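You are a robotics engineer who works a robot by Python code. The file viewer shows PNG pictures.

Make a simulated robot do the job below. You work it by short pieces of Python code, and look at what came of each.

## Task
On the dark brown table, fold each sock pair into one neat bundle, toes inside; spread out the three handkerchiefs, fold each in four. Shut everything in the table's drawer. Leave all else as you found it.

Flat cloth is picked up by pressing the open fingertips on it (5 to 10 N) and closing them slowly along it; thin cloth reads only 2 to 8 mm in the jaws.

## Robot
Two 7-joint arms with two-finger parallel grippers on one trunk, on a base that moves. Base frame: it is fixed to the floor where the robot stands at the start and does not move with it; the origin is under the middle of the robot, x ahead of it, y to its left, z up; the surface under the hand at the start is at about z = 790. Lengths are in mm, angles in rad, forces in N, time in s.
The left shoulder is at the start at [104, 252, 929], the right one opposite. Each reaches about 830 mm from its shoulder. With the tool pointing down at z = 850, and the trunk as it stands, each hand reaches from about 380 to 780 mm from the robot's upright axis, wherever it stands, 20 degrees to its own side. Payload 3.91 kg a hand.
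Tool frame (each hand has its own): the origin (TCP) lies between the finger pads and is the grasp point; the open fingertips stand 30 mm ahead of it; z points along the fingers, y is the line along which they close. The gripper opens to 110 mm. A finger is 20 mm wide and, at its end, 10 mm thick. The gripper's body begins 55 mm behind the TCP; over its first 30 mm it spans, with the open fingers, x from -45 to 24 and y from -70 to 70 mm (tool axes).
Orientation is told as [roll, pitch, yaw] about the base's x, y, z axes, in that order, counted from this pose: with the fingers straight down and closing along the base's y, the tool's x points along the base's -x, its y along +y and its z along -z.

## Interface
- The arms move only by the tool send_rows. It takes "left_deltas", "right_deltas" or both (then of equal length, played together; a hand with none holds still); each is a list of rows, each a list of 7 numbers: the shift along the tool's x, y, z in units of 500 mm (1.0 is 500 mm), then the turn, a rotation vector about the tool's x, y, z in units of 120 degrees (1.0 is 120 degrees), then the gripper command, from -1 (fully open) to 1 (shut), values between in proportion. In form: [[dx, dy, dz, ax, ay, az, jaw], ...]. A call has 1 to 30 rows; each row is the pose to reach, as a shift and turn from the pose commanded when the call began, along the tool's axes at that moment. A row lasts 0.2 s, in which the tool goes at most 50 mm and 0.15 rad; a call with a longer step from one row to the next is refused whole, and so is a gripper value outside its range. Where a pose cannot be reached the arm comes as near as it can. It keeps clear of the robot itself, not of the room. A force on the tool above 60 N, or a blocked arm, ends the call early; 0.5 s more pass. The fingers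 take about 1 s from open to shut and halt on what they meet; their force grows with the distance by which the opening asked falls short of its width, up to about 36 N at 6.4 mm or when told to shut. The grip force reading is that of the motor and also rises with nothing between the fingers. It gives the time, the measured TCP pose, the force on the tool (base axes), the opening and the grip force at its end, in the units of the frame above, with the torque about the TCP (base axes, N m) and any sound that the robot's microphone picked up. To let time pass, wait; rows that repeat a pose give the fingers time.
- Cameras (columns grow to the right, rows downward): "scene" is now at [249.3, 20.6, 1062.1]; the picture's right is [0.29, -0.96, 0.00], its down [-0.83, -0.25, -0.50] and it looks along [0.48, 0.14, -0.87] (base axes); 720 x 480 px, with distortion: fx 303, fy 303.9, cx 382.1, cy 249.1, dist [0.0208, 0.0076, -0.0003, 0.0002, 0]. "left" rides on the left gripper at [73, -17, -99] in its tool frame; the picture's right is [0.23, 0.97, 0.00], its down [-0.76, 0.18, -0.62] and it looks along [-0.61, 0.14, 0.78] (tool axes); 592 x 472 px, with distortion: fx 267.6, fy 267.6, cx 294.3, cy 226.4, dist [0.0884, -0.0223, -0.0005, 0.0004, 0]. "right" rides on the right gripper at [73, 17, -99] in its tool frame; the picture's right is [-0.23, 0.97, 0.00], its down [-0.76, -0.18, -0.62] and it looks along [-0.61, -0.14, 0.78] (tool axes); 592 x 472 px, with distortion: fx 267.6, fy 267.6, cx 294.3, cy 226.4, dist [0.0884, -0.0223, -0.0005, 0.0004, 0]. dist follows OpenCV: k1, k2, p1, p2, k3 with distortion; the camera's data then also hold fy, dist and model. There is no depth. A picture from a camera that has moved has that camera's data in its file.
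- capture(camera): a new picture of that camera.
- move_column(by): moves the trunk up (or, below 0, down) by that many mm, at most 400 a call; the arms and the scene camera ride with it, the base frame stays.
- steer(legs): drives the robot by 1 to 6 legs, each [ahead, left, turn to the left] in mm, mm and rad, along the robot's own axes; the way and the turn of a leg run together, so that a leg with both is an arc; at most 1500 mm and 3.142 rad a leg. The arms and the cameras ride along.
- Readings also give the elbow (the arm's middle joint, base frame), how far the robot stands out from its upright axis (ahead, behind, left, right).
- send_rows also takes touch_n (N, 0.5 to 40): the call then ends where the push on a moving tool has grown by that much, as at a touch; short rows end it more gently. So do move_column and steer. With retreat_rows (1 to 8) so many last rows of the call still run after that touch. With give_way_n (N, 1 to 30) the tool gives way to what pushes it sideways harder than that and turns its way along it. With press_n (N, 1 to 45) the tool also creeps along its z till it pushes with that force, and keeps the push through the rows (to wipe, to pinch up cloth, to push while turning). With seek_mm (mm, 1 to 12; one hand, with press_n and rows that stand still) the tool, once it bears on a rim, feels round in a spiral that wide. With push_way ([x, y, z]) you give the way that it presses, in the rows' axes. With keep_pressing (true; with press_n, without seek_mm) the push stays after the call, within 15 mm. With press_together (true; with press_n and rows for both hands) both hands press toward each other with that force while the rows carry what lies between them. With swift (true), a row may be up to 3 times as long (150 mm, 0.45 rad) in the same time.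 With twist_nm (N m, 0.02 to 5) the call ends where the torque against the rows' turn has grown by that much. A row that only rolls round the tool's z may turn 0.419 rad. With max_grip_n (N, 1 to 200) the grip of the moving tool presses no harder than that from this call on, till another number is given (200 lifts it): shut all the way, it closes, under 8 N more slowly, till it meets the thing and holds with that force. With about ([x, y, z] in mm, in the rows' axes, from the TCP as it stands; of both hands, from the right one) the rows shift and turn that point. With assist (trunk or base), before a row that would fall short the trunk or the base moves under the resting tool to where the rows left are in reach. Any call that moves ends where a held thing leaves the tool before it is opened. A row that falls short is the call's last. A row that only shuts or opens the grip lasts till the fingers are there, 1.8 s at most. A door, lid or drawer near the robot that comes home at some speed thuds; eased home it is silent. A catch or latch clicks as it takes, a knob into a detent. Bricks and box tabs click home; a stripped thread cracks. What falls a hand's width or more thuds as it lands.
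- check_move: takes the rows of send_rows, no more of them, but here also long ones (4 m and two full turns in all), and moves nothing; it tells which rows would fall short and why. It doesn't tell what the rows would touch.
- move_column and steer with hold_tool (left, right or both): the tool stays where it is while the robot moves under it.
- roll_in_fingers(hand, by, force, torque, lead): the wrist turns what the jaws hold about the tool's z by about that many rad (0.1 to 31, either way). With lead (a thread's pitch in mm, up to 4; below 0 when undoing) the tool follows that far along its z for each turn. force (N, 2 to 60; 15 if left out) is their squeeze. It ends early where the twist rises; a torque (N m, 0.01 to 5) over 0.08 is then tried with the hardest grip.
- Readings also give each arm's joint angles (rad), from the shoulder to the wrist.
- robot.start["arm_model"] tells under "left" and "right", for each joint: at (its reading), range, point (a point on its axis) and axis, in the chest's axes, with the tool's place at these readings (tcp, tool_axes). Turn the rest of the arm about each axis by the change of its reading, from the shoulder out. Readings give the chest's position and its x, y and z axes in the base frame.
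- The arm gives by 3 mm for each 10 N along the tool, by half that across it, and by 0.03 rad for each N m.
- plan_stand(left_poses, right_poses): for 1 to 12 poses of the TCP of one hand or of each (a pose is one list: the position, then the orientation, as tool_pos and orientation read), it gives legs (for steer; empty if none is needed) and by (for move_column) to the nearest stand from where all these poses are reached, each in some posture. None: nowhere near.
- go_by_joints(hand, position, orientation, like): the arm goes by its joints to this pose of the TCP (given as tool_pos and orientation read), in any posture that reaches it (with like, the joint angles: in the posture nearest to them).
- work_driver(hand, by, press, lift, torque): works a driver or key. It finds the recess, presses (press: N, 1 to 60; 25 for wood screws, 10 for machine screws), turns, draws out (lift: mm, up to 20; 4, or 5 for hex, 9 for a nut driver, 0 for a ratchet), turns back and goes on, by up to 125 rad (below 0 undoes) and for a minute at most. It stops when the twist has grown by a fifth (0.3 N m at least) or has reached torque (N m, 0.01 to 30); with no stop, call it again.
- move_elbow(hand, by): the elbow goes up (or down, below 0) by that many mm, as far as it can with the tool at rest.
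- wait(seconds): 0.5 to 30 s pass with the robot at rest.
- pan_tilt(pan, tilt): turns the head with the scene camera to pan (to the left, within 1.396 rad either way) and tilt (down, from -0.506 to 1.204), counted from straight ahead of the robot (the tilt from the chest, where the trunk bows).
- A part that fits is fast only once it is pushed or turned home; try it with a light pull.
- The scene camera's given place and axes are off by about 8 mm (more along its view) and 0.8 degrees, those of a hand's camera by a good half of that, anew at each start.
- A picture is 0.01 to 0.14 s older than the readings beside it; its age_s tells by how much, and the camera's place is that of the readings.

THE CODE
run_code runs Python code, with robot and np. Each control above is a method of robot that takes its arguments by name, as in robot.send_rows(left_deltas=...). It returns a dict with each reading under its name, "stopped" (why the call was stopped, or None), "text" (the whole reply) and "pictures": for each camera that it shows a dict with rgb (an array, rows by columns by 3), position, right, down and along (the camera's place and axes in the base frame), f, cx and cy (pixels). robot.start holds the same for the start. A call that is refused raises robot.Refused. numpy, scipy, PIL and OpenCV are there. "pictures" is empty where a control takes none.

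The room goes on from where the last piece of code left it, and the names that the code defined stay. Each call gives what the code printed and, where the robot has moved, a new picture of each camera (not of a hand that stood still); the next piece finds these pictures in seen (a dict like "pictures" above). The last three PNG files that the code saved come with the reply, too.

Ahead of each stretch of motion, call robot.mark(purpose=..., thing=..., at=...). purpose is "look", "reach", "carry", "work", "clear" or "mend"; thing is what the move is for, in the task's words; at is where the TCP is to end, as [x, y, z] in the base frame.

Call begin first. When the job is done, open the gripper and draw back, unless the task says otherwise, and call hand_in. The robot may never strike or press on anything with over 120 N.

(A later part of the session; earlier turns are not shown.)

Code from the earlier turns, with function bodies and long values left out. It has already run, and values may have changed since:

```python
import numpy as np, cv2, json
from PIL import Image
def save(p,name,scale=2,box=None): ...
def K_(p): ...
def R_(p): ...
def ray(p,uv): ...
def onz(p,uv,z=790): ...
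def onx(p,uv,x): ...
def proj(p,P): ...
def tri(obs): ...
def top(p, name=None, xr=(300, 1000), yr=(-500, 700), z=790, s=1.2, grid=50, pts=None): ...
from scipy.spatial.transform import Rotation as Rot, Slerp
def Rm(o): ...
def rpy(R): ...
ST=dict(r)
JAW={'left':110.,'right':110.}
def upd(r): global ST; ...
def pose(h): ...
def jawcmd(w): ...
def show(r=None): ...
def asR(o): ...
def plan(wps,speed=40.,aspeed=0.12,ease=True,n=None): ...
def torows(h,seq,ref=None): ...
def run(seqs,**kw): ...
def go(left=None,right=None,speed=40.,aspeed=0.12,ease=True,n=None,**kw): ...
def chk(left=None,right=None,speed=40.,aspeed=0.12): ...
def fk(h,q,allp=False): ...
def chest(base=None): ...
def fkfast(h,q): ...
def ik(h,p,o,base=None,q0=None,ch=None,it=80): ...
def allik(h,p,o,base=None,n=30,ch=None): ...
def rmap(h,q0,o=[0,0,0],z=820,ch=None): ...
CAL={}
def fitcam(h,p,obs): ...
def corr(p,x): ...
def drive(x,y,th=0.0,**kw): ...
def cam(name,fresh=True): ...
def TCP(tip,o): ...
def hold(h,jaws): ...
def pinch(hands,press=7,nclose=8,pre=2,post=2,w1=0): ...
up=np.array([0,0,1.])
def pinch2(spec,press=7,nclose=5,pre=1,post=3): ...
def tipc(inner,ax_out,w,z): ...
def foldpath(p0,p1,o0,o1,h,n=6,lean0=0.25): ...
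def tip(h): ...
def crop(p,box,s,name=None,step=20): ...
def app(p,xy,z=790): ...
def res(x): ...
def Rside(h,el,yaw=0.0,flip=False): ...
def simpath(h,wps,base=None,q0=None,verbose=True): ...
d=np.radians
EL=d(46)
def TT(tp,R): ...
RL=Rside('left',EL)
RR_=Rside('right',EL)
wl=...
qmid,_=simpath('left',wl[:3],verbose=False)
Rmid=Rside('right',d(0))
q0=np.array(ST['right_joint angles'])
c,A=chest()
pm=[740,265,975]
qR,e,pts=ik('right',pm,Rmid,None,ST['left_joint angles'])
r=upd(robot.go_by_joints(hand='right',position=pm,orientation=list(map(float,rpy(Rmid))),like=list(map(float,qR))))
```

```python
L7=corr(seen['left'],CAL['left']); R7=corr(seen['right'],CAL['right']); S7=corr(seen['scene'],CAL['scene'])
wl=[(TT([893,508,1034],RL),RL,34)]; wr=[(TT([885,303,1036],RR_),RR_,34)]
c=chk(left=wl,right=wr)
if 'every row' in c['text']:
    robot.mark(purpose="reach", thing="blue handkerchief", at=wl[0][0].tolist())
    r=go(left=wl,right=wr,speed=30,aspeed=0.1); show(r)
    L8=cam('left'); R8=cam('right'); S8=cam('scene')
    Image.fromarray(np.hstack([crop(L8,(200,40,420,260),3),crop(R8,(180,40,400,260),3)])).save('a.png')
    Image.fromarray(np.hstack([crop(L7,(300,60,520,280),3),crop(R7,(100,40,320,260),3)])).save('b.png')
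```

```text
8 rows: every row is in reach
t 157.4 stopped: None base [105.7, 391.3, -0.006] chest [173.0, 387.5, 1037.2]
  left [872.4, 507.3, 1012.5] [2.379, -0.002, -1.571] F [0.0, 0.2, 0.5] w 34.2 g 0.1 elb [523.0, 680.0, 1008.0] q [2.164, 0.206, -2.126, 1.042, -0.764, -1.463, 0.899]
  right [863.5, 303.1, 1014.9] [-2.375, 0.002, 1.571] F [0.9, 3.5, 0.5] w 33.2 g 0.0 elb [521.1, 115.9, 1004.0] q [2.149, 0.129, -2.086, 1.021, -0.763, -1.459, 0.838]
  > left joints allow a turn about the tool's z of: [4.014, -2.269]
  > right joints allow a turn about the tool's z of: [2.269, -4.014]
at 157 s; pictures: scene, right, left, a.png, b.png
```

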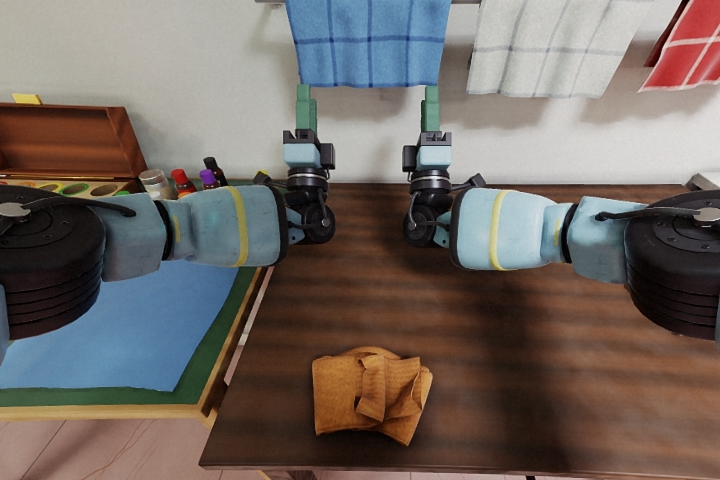

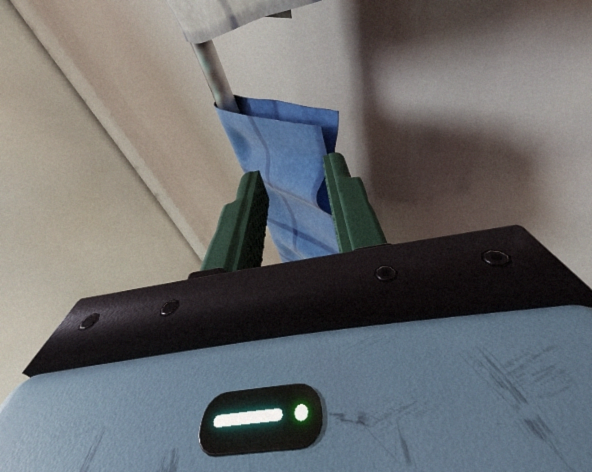

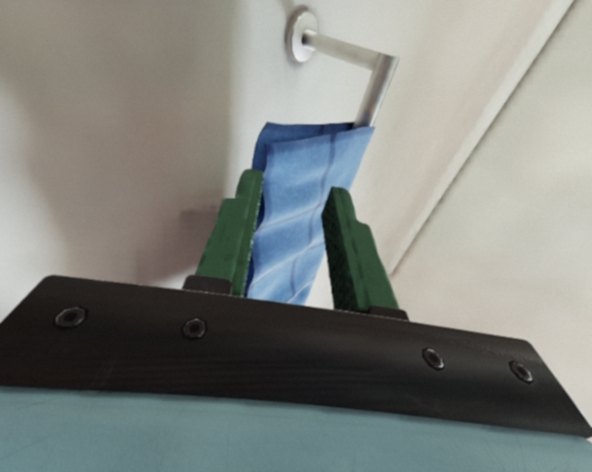

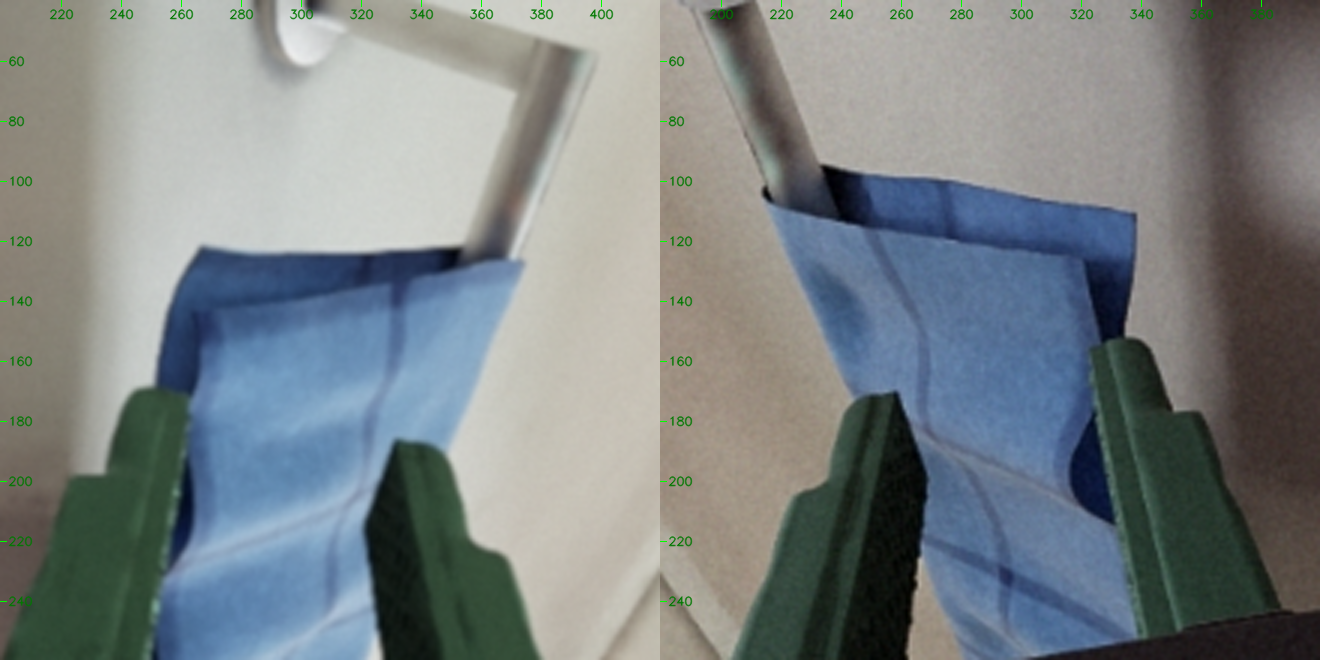

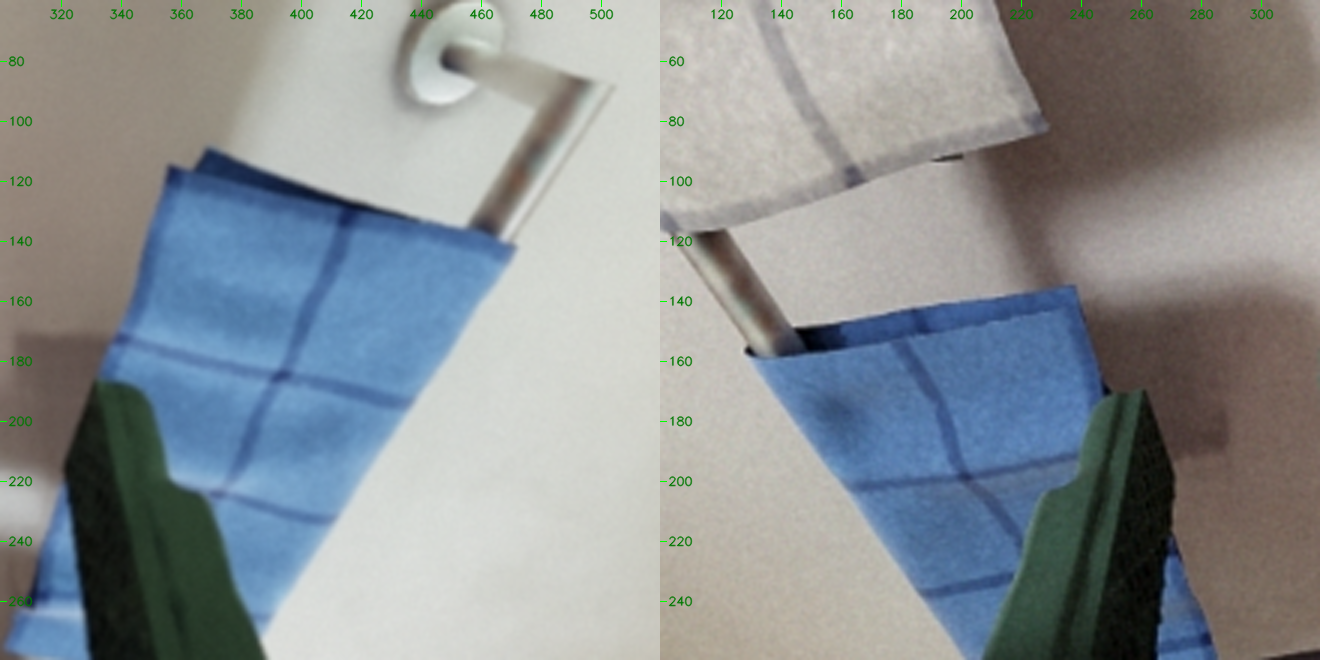

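```python
for k,v in {'FL':[(L7,(355.5,114.5)),(L8,(263.5,143))],'BL':[(L7,(369,109)),(L8,(266.5,121.5))],'FR':[(R7,(237.5,141)),(R8,(320.5,126))],'BR':[(R7,(238,135)),(R8,(338.5,110.5))]}.items():
    print(k,*tri([(p,np.array(u)) for p,u in v]))
for p,uv,y in ((L8,(263.5,143),522.7),(L8,(266.5,121.5),523),(R8,(320.5,126),288.8),(R8,(338.5,110.5),290)):
    dd=ray(p,uv)[0]; o=p['position']; print(o+dd*(y-o[1])/dd[1])
print(*tri([(S8,np.array((300.7,87.3))),(L8,np.array((263.5,143)))]));print(*tri([(S8,np.array((436,86.5))),(R8,np.array((320.5,126)))]))
```

```text
FL [ 920.36  525.07 1033.63] [array([-0.2,  0.3]), array([ 0.2, -0.5])]
BL [ 936.25  528.88 1049.18] [array([-0.2,  0.3]), array([ 0.2, -0.6])]
FR [ 912.6   286.22 1039.05] [array([0.2, 0.3]), array([-0.1, -0.7])]
BR [ 931.85  285.96 1041.81] [array([-0.1, -0.2]), array([0. , 0.3])]
[ 924.02  522.7  1037.18]
[ 948.27  523.   1061.03]
[ 917.04  288.8  1043.49]
[ 942.13  290.   1050.72]
[ 921.85  523.45 1034.66] [array([-0.3, -0.2]), array([-0.7,  1. ])]
[ 912.49  287.48 1038.45] [array([ 0.6, -0.3]), array([0.9, 1.7])]
at 157 s; pictures: none, as the robot has not moved
```

```python
def railgrip(cl,cr,w=34,depthL=13,depthR=12,rise=10):
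    """cl, cr: the front flap's lower edge at the grip places"""
    n=np.array([np.sin(EL),0,-np.cos(EL)])
    out={}
    for h,c,R,dp in (('left',cl,RL,depthL),('right',cr,RR_,depthR)):
        c=np.array(c,float); cen=c+[dp,0,rise]-n*w/2
        out[h]=[(TT(cen-[2,0,21],R),R,w),(TT(cen,R),R,w)]
    return out
g=railgrip([920.5,510,1034],[910,301,1039.5],depthL=14)
c=chk(left=g['left'],right=g['right'],speed=10)
if 'every row' in c['text']:
    robot.mark(purpose="reach", thing="blue handkerchief", at=g['left'][1][0].tolist())
    r=go(left=g['left'],right=g['right'],speed=11); show(r)
    Image.fromarray(np.hstack([crop(cam('left'),(200,60,420,280),3),crop(cam('right'),(180,60,400,280),3)])).save('a.png')
```

```text
6 rows: every row is in reach
t 159.0 stopped: None base [105.7, 391.3, -0.006] chest [172.9, 387.6, 1038.4]
  left [901.0, 509.6, 1034.5] [2.37, -0.002, -1.571] F [0.0, 0.2, 0.2] w 34.2 g 0.1 elb [524.0, 661.9, 1009.0] q [2.161, 0.154, -2.098, 0.871, -0.766, -1.34, 0.958]
  right [889.5, 300.4, 1039.5] [-2.373, 0.002, 1.571] F [1.2, 3.4, 0.9] w 33.2 g 0.0 elb [521.1, 133.0, 1010.1] q [2.162, 0.079, -2.087, 0.867, -0.74, -1.356, 0.901]
  > left joints allow a turn about the tool's z of: [4.014, -2.094]
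  > right joints allow a turn about the tool's z of: [2.269, -4.014]
at 159 s; pictures: scene, right, left, a.png
```

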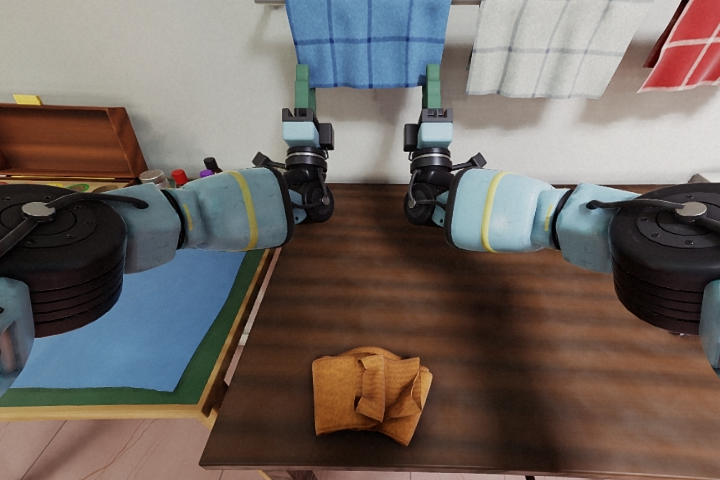

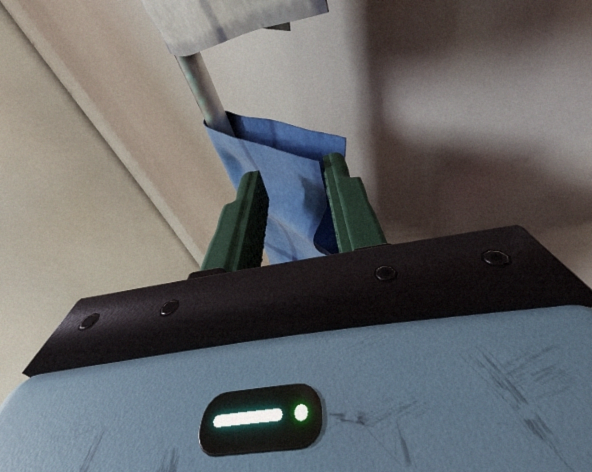

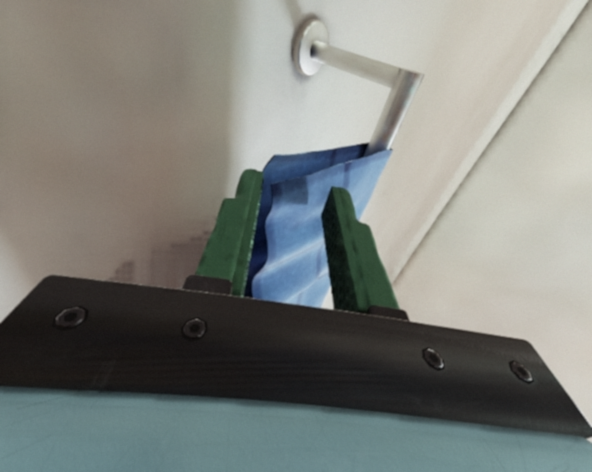

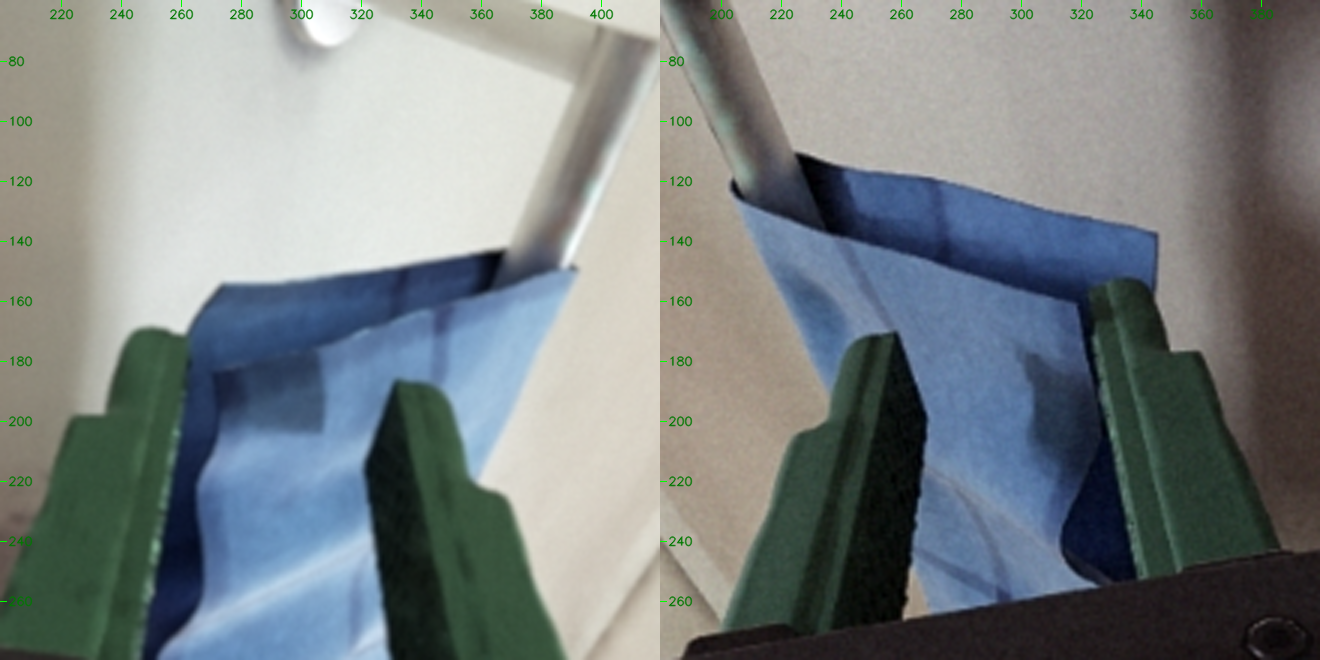

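```python
def shut(hands,shift=(0,0,0),n=4,post=2):
    s={}
    for h in hands:
        p,R=pose(h); w=JAW[h]; sh=np.array(shift[h] if isinstance(shift,dict) else shift,float)
        s[h]=[(p+sh*k/n,R,max(0,w*(1-k/(n-0.5)))) for k in range(1,n+1)]+[(p+sh,R,0)]*post
    return run(s)
robot.mark(purpose="work", thing="blue handkerchief", at=[897,510,1038])
r=shut(['left','right'],(-4,0,3)); show(r)
Image.fromarray(np.hstack([crop(cam('left'),(200,60,420,280),3),crop(cam('right'),(180,60,400,280),3)])).save('a.png')
```

```text
t 160.6 stopped: None base [105.7, 391.3, -0.006] chest [172.9, 387.7, 1038.4]
  left [898.0, 509.8, 1038.0] [2.37, 0.0, -1.572] F [0.0, 0.0, 0.4] w 1.9 g 36.0 elb [523.9, 666.9, 1013.0] q [2.171, 0.168, -2.094, 0.906, -0.764, -1.349, 0.942]
  right [885.6, 300.3, 1043.1] [-2.373, 0.002, 1.569] F [1.0, 3.5, 0.8] w 1.9 g 36.2 elb [520.9, 128.0, 1013.8] q [2.175, 0.094, -2.082, 0.908, -0.738, -1.368, 0.881]
  > left joints allow a turn about the tool's z of: [4.014, -2.094]
  > right joints allow a turn about the tool's z of: [2.269, -4.014]
at 161 s; pictures: scene, right, left, a.png
```

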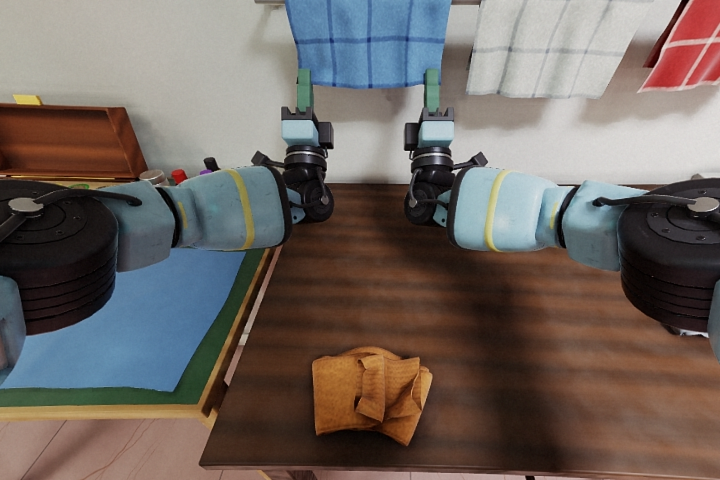

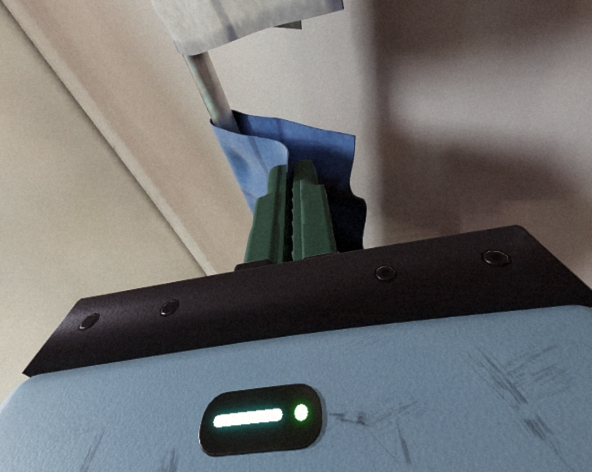

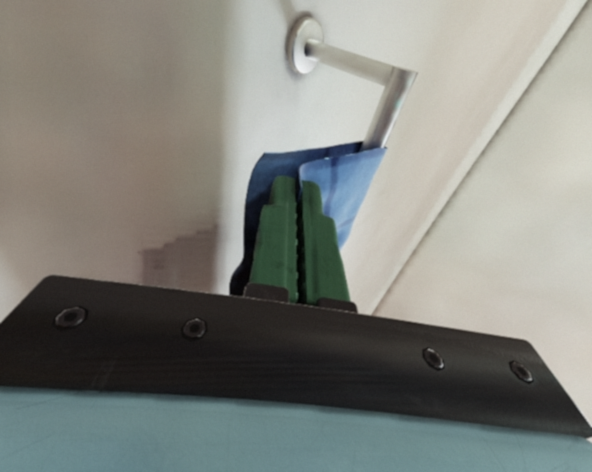

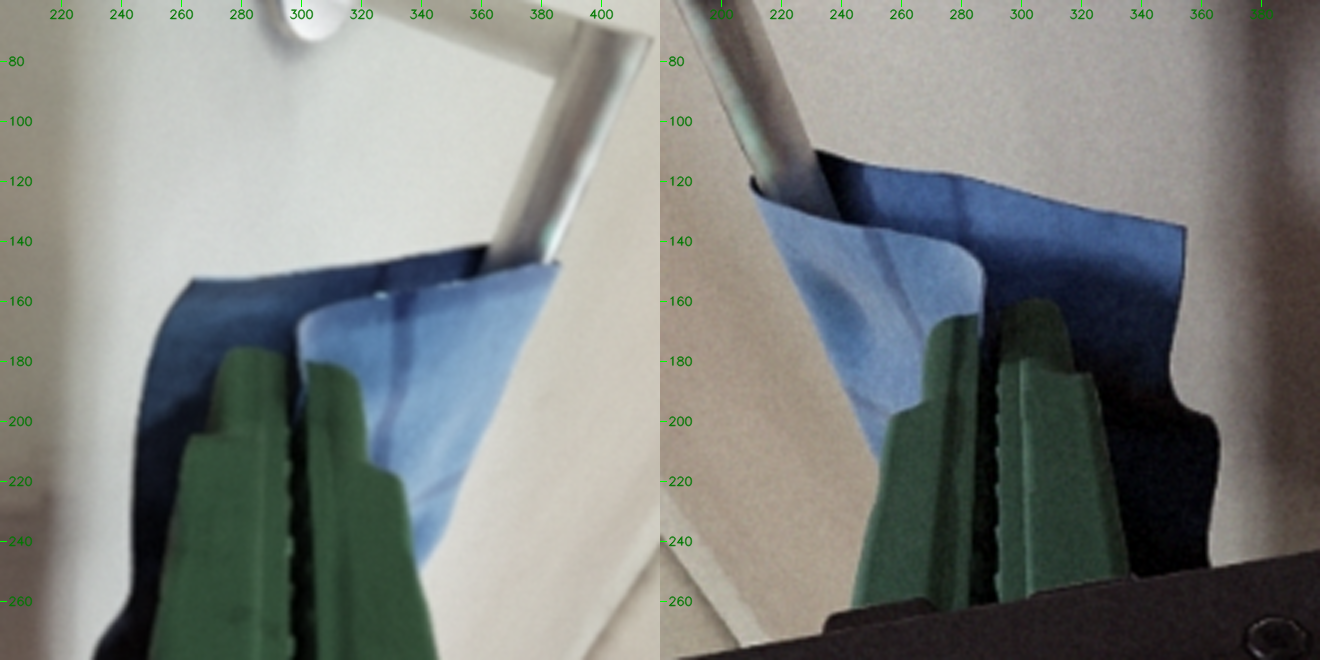

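```python
def both(cx,cy,z,el,half,j=0):
    L=Rside('left',el); R=Rside('right',el)
    return (TT([cx+2,cy+half,z],L),L,j),(TT([cx-2,cy-half,z],R),R,j)
ws=[both(860,405,1075,d(28),106),both(770,405,1085,d(0),107),both(675,405,1075,d(-25),107)]
wl=[w[0] for w in ws]; wr=[w[1] for w in ws]
c=chk(left=wl,right=wr,speed=22)
if 'every row' in c['text']:
    robot.mark(purpose="carry", thing="blue handkerchief", at=wl[-1][0].tolist())
    r=go(left=wl,right=wr,speed=22); show(r)
```

```text
14 rows: every row is in reach
t 164.0 stopped: None base [105.7, 391.3, -0.006] chest [173.0, 387.6, 1038.0]
  left [649.4, 511.9, 1087.2] [1.14, 0.002, -1.571] F [0.1, 0.1, 0.5] w 1.9 g 36.5 elb [446.0, 817.8, 1149.0] q [2.616, 0.661, -1.564, 2.208, 0.883, -1.567, -0.021]
  right [644.8, 298.1, 1086.4] [-1.138, -0.007, 1.574] F [1.6, 1.7, 0.8] w 1.9 g 36.0 elb [456.1, -11.1, 1161.9] q [2.637, 0.538, -1.583, 2.159, 0.894, -1.581, 0.047]
  > left joints allow a turn about the tool's z of: [3.142, -3.491]
  > right joints allow a turn about the tool's z of: [3.491, -3.142]
at 164 s; pictures: scene, right, left
```

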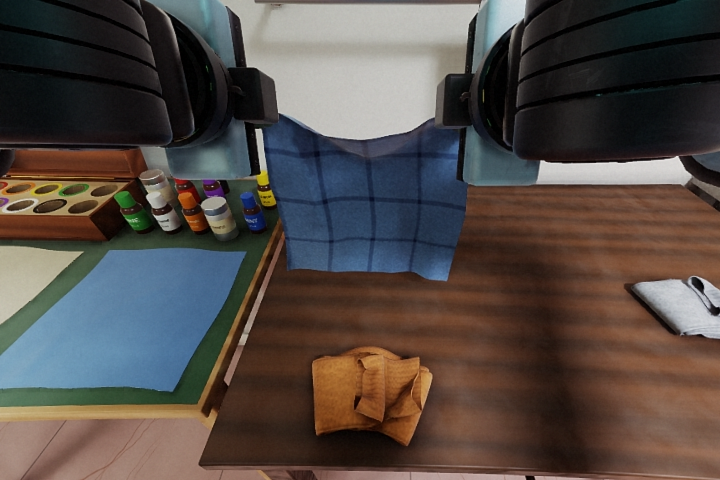

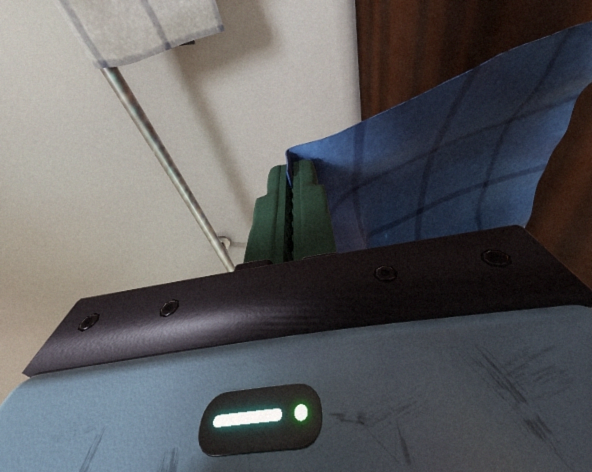

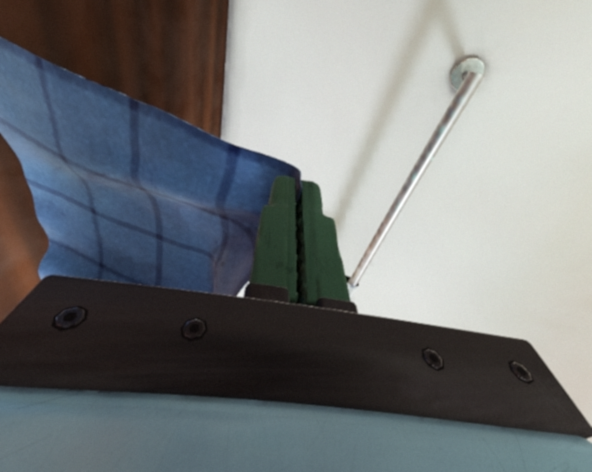

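```python
pS=corr(seen['scene'],CAL['scene'])
print('bottom',onx(pS,[[288,269],[448,281],[368,272]],682))
ws=[both(790,400,1068,d(-28),109),both(858,400,1052,d(-32),110),both(830,400,1015,d(-36),110.5),both(715,400,905,d(-47),110.5),both(622,400,815,d(-56),110.5),both(592,400,801,d(-57),110.5)]
wl=[w[0] for w in ws]; wr=[w[1] for w in ws]
c=chk(left=wl,right=wr,speed=24)
if 'every row' in c['text']:
    robot.mark(purpose="carry", thing="blue handkerchief", at=wl[-1][0].tolist())
    r=go(left=wl,right=wr,speed=24); show(r)
    top(cam('scene'),'t.png',xr=(520,900),yr=(220,600),s=2.5,grid=20,z=793)
```

```text
bottom [[682.   536.53 829.55]
 [682.   269.36 798.11]
 [682.   405.76 821.47]]
26 rows: every row is in reach
t 174.2 stopped: None base [105.7, 391.3, -0.006] chest [172.4, 387.3, 1040.6]
  left [576.7, 510.8, 826.2] [0.57, -0.002, -1.571] F [0.2, 0.4, 0.2] w 1.9 g 36.1 elb [475.0, 816.0, 1036.0] q [2.21, 0.651, -1.773, 2.311, 0.908, -1.494, 0.168]
  right [573.9, 288.4, 826.3] [-0.576, 0.0, 1.569] F [1.1, 0.6, 0.6] w 1.9 g 36.1 elb [485.9, -15.0, 1042.1] q [2.229, 0.546, -1.789, 2.272, 0.922, -1.504, 0.222]
  > left joints allow a turn about the tool's z of: [3.665, -3.316]
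  > right joints allow a turn about the tool's z of: [3.316, -3.665]
at 174 s; pictures: scene, right, left, t.png
```

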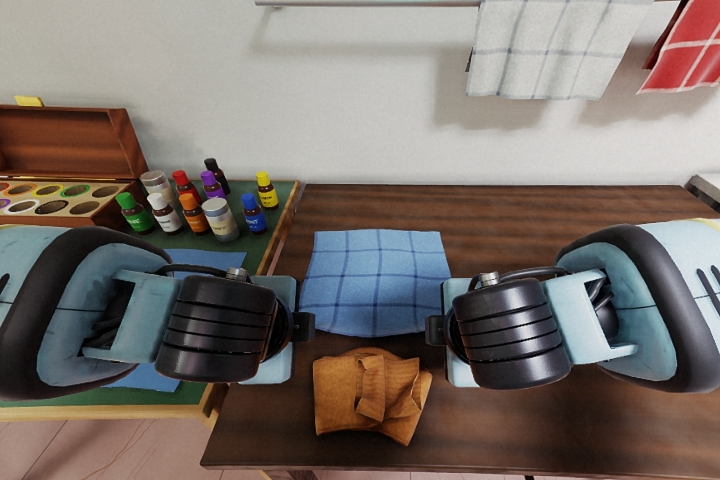

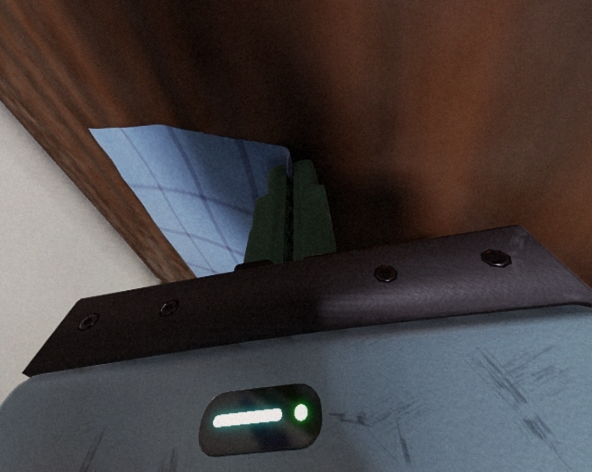

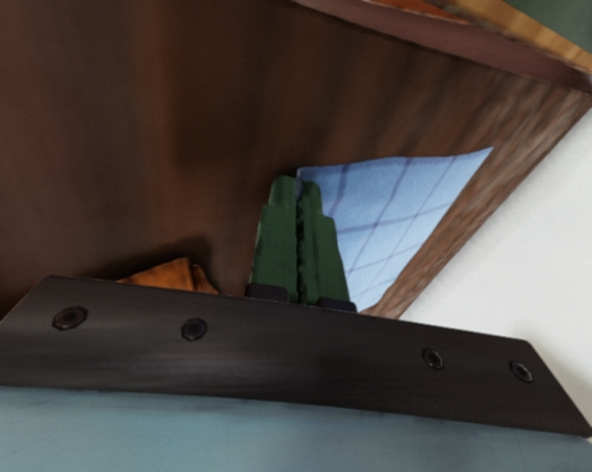

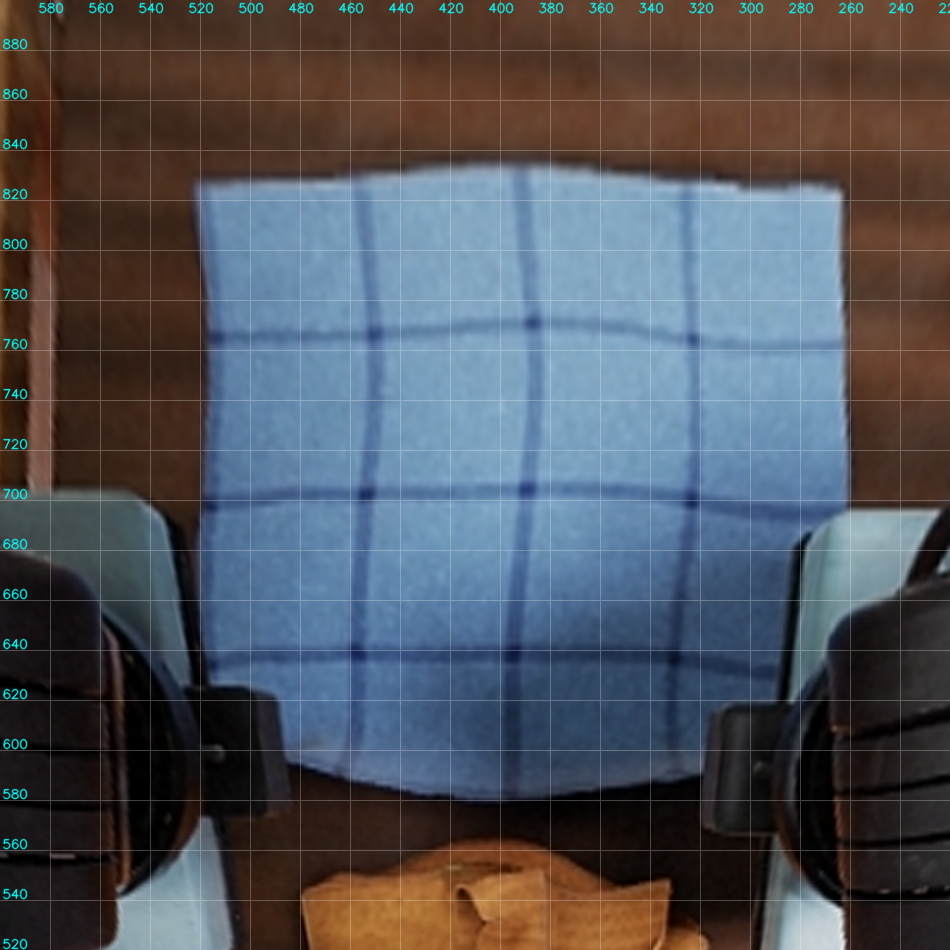

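```python
def release(hands,back=18,w=16,lift=3):
    s={}
    for h in hands:
        p,R=pose(h); b=-R[:,2].copy(); b[2]=0; b/=max(np.linalg.norm(b),1e-6)
        s[h]=[(p+up*lift*.5,R,w*.6),(p+up*lift,R,w),(p+up*lift+b*2,R,w),(p+up*(lift+1)+b*back*.5,R,w),(p+up*(lift+5)+b*back,R,w),(p+up*(lift+22)+b*(back+2),R,w+6)]
    return run(s)
robot.mark(purpose="clear", thing="blue handkerchief", at=[560,511,850])
r=release(['left','right'])
RLd=Rside('left',d(-90)); RRd=Rside('right',d(-90))
wl=[(TT([625,512,852],Rside('left',d(-72))),Rside('left',d(-72)),36),(TT([701,510,835],RLd),RLd,46)]
wr=[(TT([622,280,852],Rside('right',d(-72))),Rside('right',d(-72)),36),(TT([698,272,835],RRd),RRd,46)]
robot.mark(purpose="reach", thing="blue handkerchief", at=wl[-1][0].tolist())
r=go(left=wl,right=wr,speed=32); show(r)
top(cam('scene'),'t.png',xr=(520,900),yr=(220,600),s=2.5,grid=20,z=793)
top(cam('left'),'tl.png',xr=(550,860),yr=(400,580),s=3,grid=20,z=793)
top(cam('right'),'tr.png',xr=(550,860),yr=(200,380),s=3,grid=20,z=793);
```

```text
t 177.6 stopped: None base [105.7, 391.4, -0.006] chest [173.1, 387.7, 1038.2]
  left [700.7, 510.2, 865.4] [0.0, 0.002, -1.573] F [0.1, 0.1, 0.1] w 44.7 g 0.1 elb [506.0, 749.0, 1051.1] q [2.251, 0.431, -1.611, 1.41, 1.644, -1.578, -0.588]
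  right [698.2, 271.8, 864.1] [0.005, 0.004, 1.573] F [-0.3, 0.0, 0.3] w 44.7 g 0.1 elb [505.0, 33.1, 1052.1] q [2.255, 0.394, -1.621, 1.388, 1.655, -1.574, -0.588]
  > left joints allow a turn about the tool's z of: [2.269, -3.491]
  > right joints allow a turn about the tool's z of: [3.491, -2.269]
at 178 s; pictures: scene, right, left, t.png, tl.png, tr.png
```

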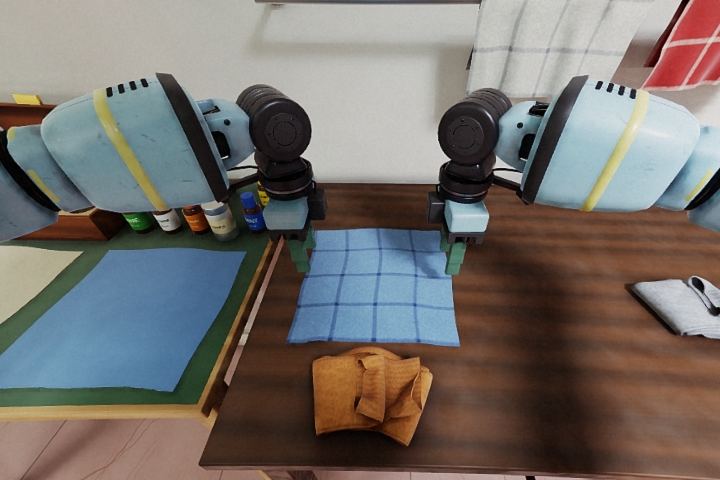

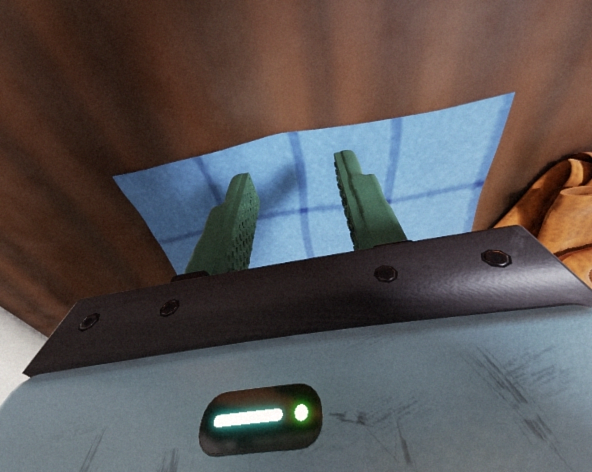

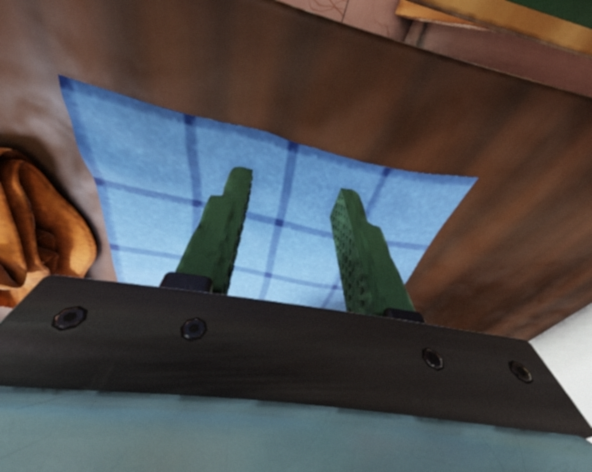

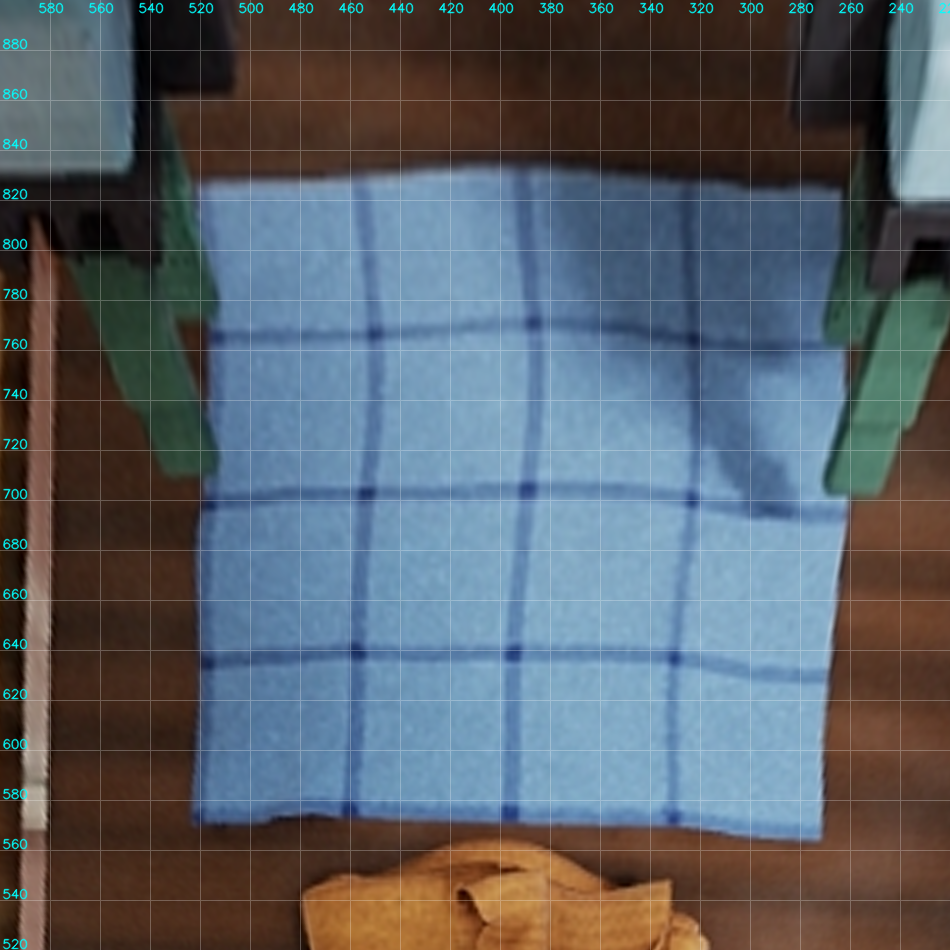

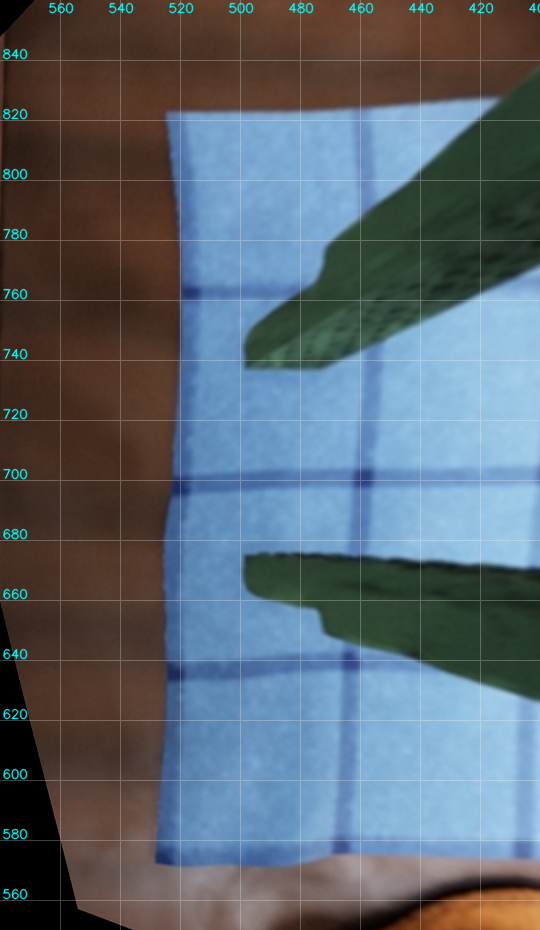

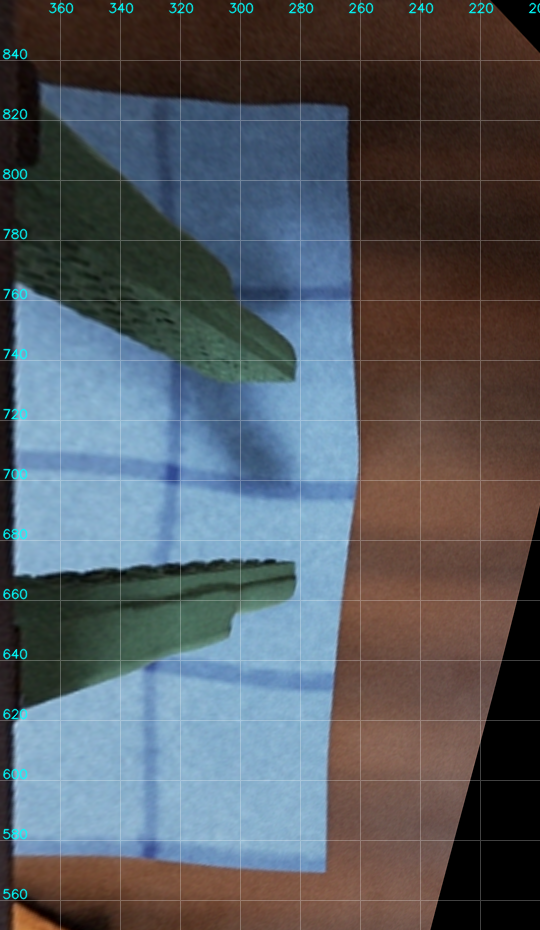

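```python
gl=np.array([702,509,799.]); gr=np.array([701.5,275,799.])
robot.mark(purpose="reach", thing="blue handkerchief", at=TT(gl,RLd).tolist())
r=go(left=[(TT(gl,RLd),RLd,46)],right=[(TT(gr,RRd),RRd,46)],n=3)
robot.mark(purpose="work", thing="blue handkerchief", at=TT(gl-up*7,RLd).tolist())
r=pinch(['left','right'],press=6.5,nclose=5,pre=1,post=1); show(r)
top(cam('scene'),'t.png',xr=(520,900),yr=(220,600),s=2.5,grid=20,z=793);
```

```text
t 185.2 stopped: None base [105.7, 391.3, -0.006] chest [172.2, 387.4, 1037.9]
  left [701.8, 508.4, 822.3] [0.007, 0.003, -1.564] F [0.1, 0.9, 8.1] w 0.0 g 28.3 elb [506.9, 748.1, 1026.9] q [2.175, 0.426, -1.625, 1.408, 1.578, -1.518, -0.574]
  right [701.3, 275.2, 823.8] [-0.01, 0.004, 1.571] F [0.5, -0.6, 6.1] w 0.0 g 0.4 elb [507.1, 36.2, 1028.9] q [2.183, 0.384, -1.635, 1.384, 1.585, -1.513, -0.581]
  > left joints allow a turn about the tool's z of: [2.269, -3.491]
  > right joints allow a turn about the tool's z of: [3.491, -2.269]
at 185 s; pictures: scene, right, left, t.png
```

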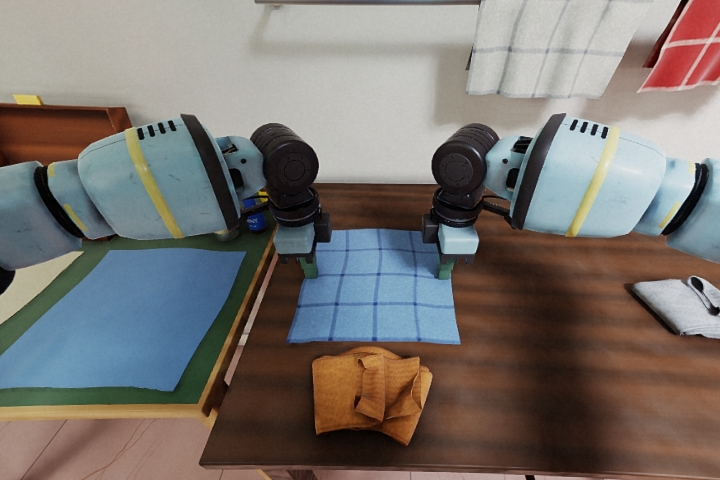

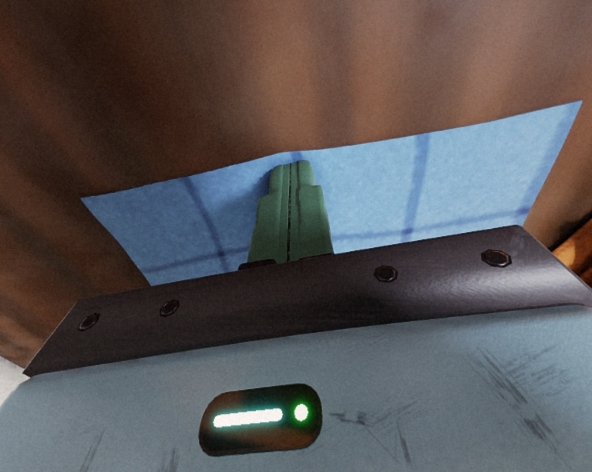

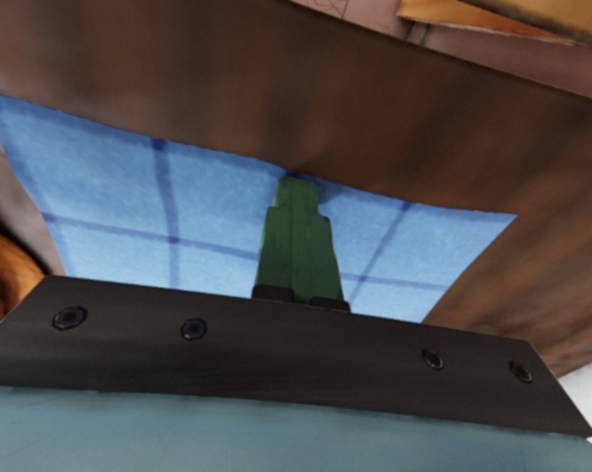

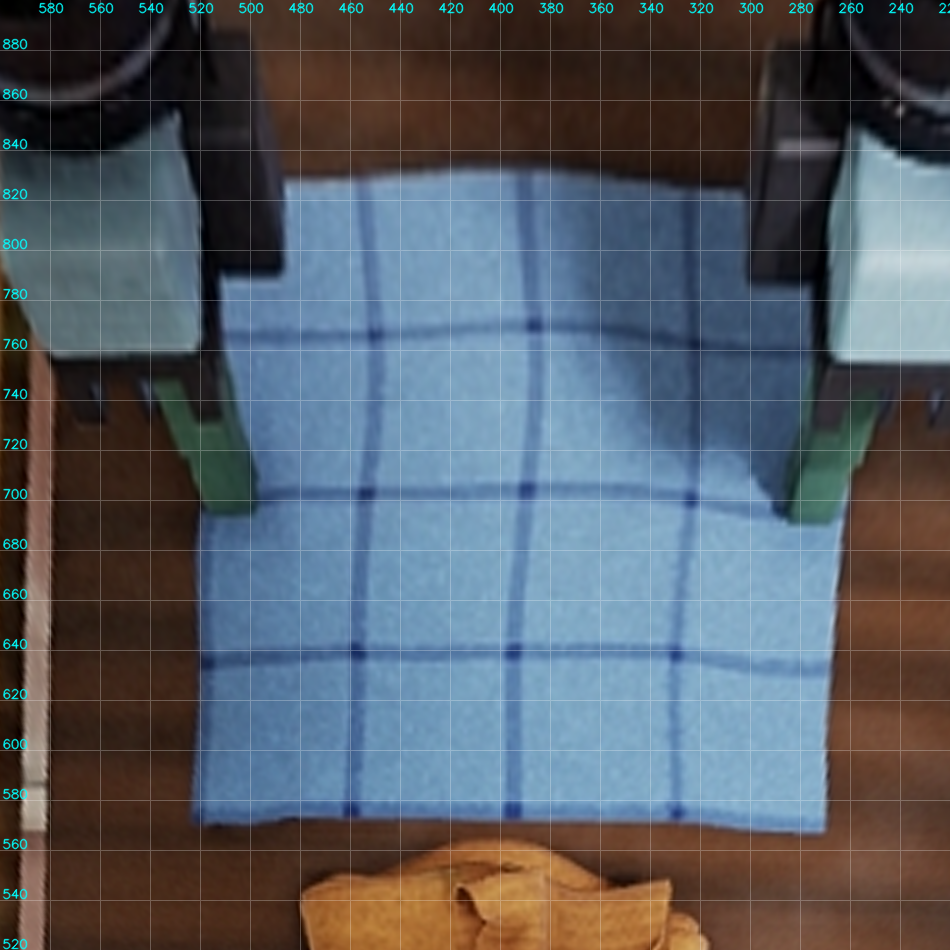

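```python
robot.mark(purpose="mend", thing="blue handkerchief", at=TT(gl-up*7,RLd).tolist())
gl=np.array([701,507,799.]); gr=np.array([700.5,279,799.])
s={}
for h,g,R in (('left',gl,RLd),('right',gr,RRd)):
    s[h]=[(TT(g+up*8,R),R,0),(TT(g+up*10,R),R,35),(TT(g+up*10,R),R,70),(TT(g+up*9,R),R,104),(TT(g+up*8,R),R,104),(TT(g+up*6,R),R,104),(TT(g+up*4,R),R,104)]
r=run(s); show(r)
r=pinch(['left','right'],press=9,nclose=20,pre=2,post=0); show(r)
top(cam('scene'),'t.png',xr=(520,900),yr=(220,600),s=2.5,grid=20,z=793);
```

```text
t 187.3 stopped: None base [105.7, 391.3, -0.006] chest [173.1, 387.7, 1037.9]
  left [701.2, 507.4, 829.9] [-0.011, -0.005, -1.572] F [0.2, 0.1, 0.4] w 103.7 g 0.0 elb [508.0, 747.0, 1029.0] q [2.18, 0.424, -1.607, 1.401, 1.595, -1.541, -0.59]
  right [701.1, 279.0, 829.7] [0.005, -0.005, 1.573] F [-0.2, -0.5, 0.2] w 104.0 g 0.0 elb [508.0, 38.9, 1031.0] q [2.185, 0.377, -1.618, 1.372, 1.6, -1.532, -0.586]
  > left joints allow a turn about the tool's z of: [2.269, -3.491]
  > right joints allow a turn about the tool's z of: [3.491, -2.269]
t 197.2 stopped: None base [105.7, 391.3, -0.006] chest [171.9, 387.6, 1038.1]
  left [701.6, 506.7, 822.5] [-0.003, -0.005, -1.574] F [0.2, 0.5, 8.9] w 4.0 g 36.0 elb [508.0, 746.0, 1023.0] q [2.162, 0.422, -1.604, 1.396, 1.576, -1.532, -0.593]
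  right [700.0, 279.4, 823.7] [0.0, -0.009, 1.569] F [0.3, 0.7, 8.4] w 3.8 g 6.3 elb [506.7, 38.0, 1024.8] q [2.168, 0.38, -1.609, 1.375, 1.583, -1.525, -0.581]
  > left joints allow a turn about the tool's z of: [2.269, -3.491]
  > right joints allow a turn about the tool's z of: [3.491, -2.269]
at 197 s; pictures: scene, right, left, t.png
```

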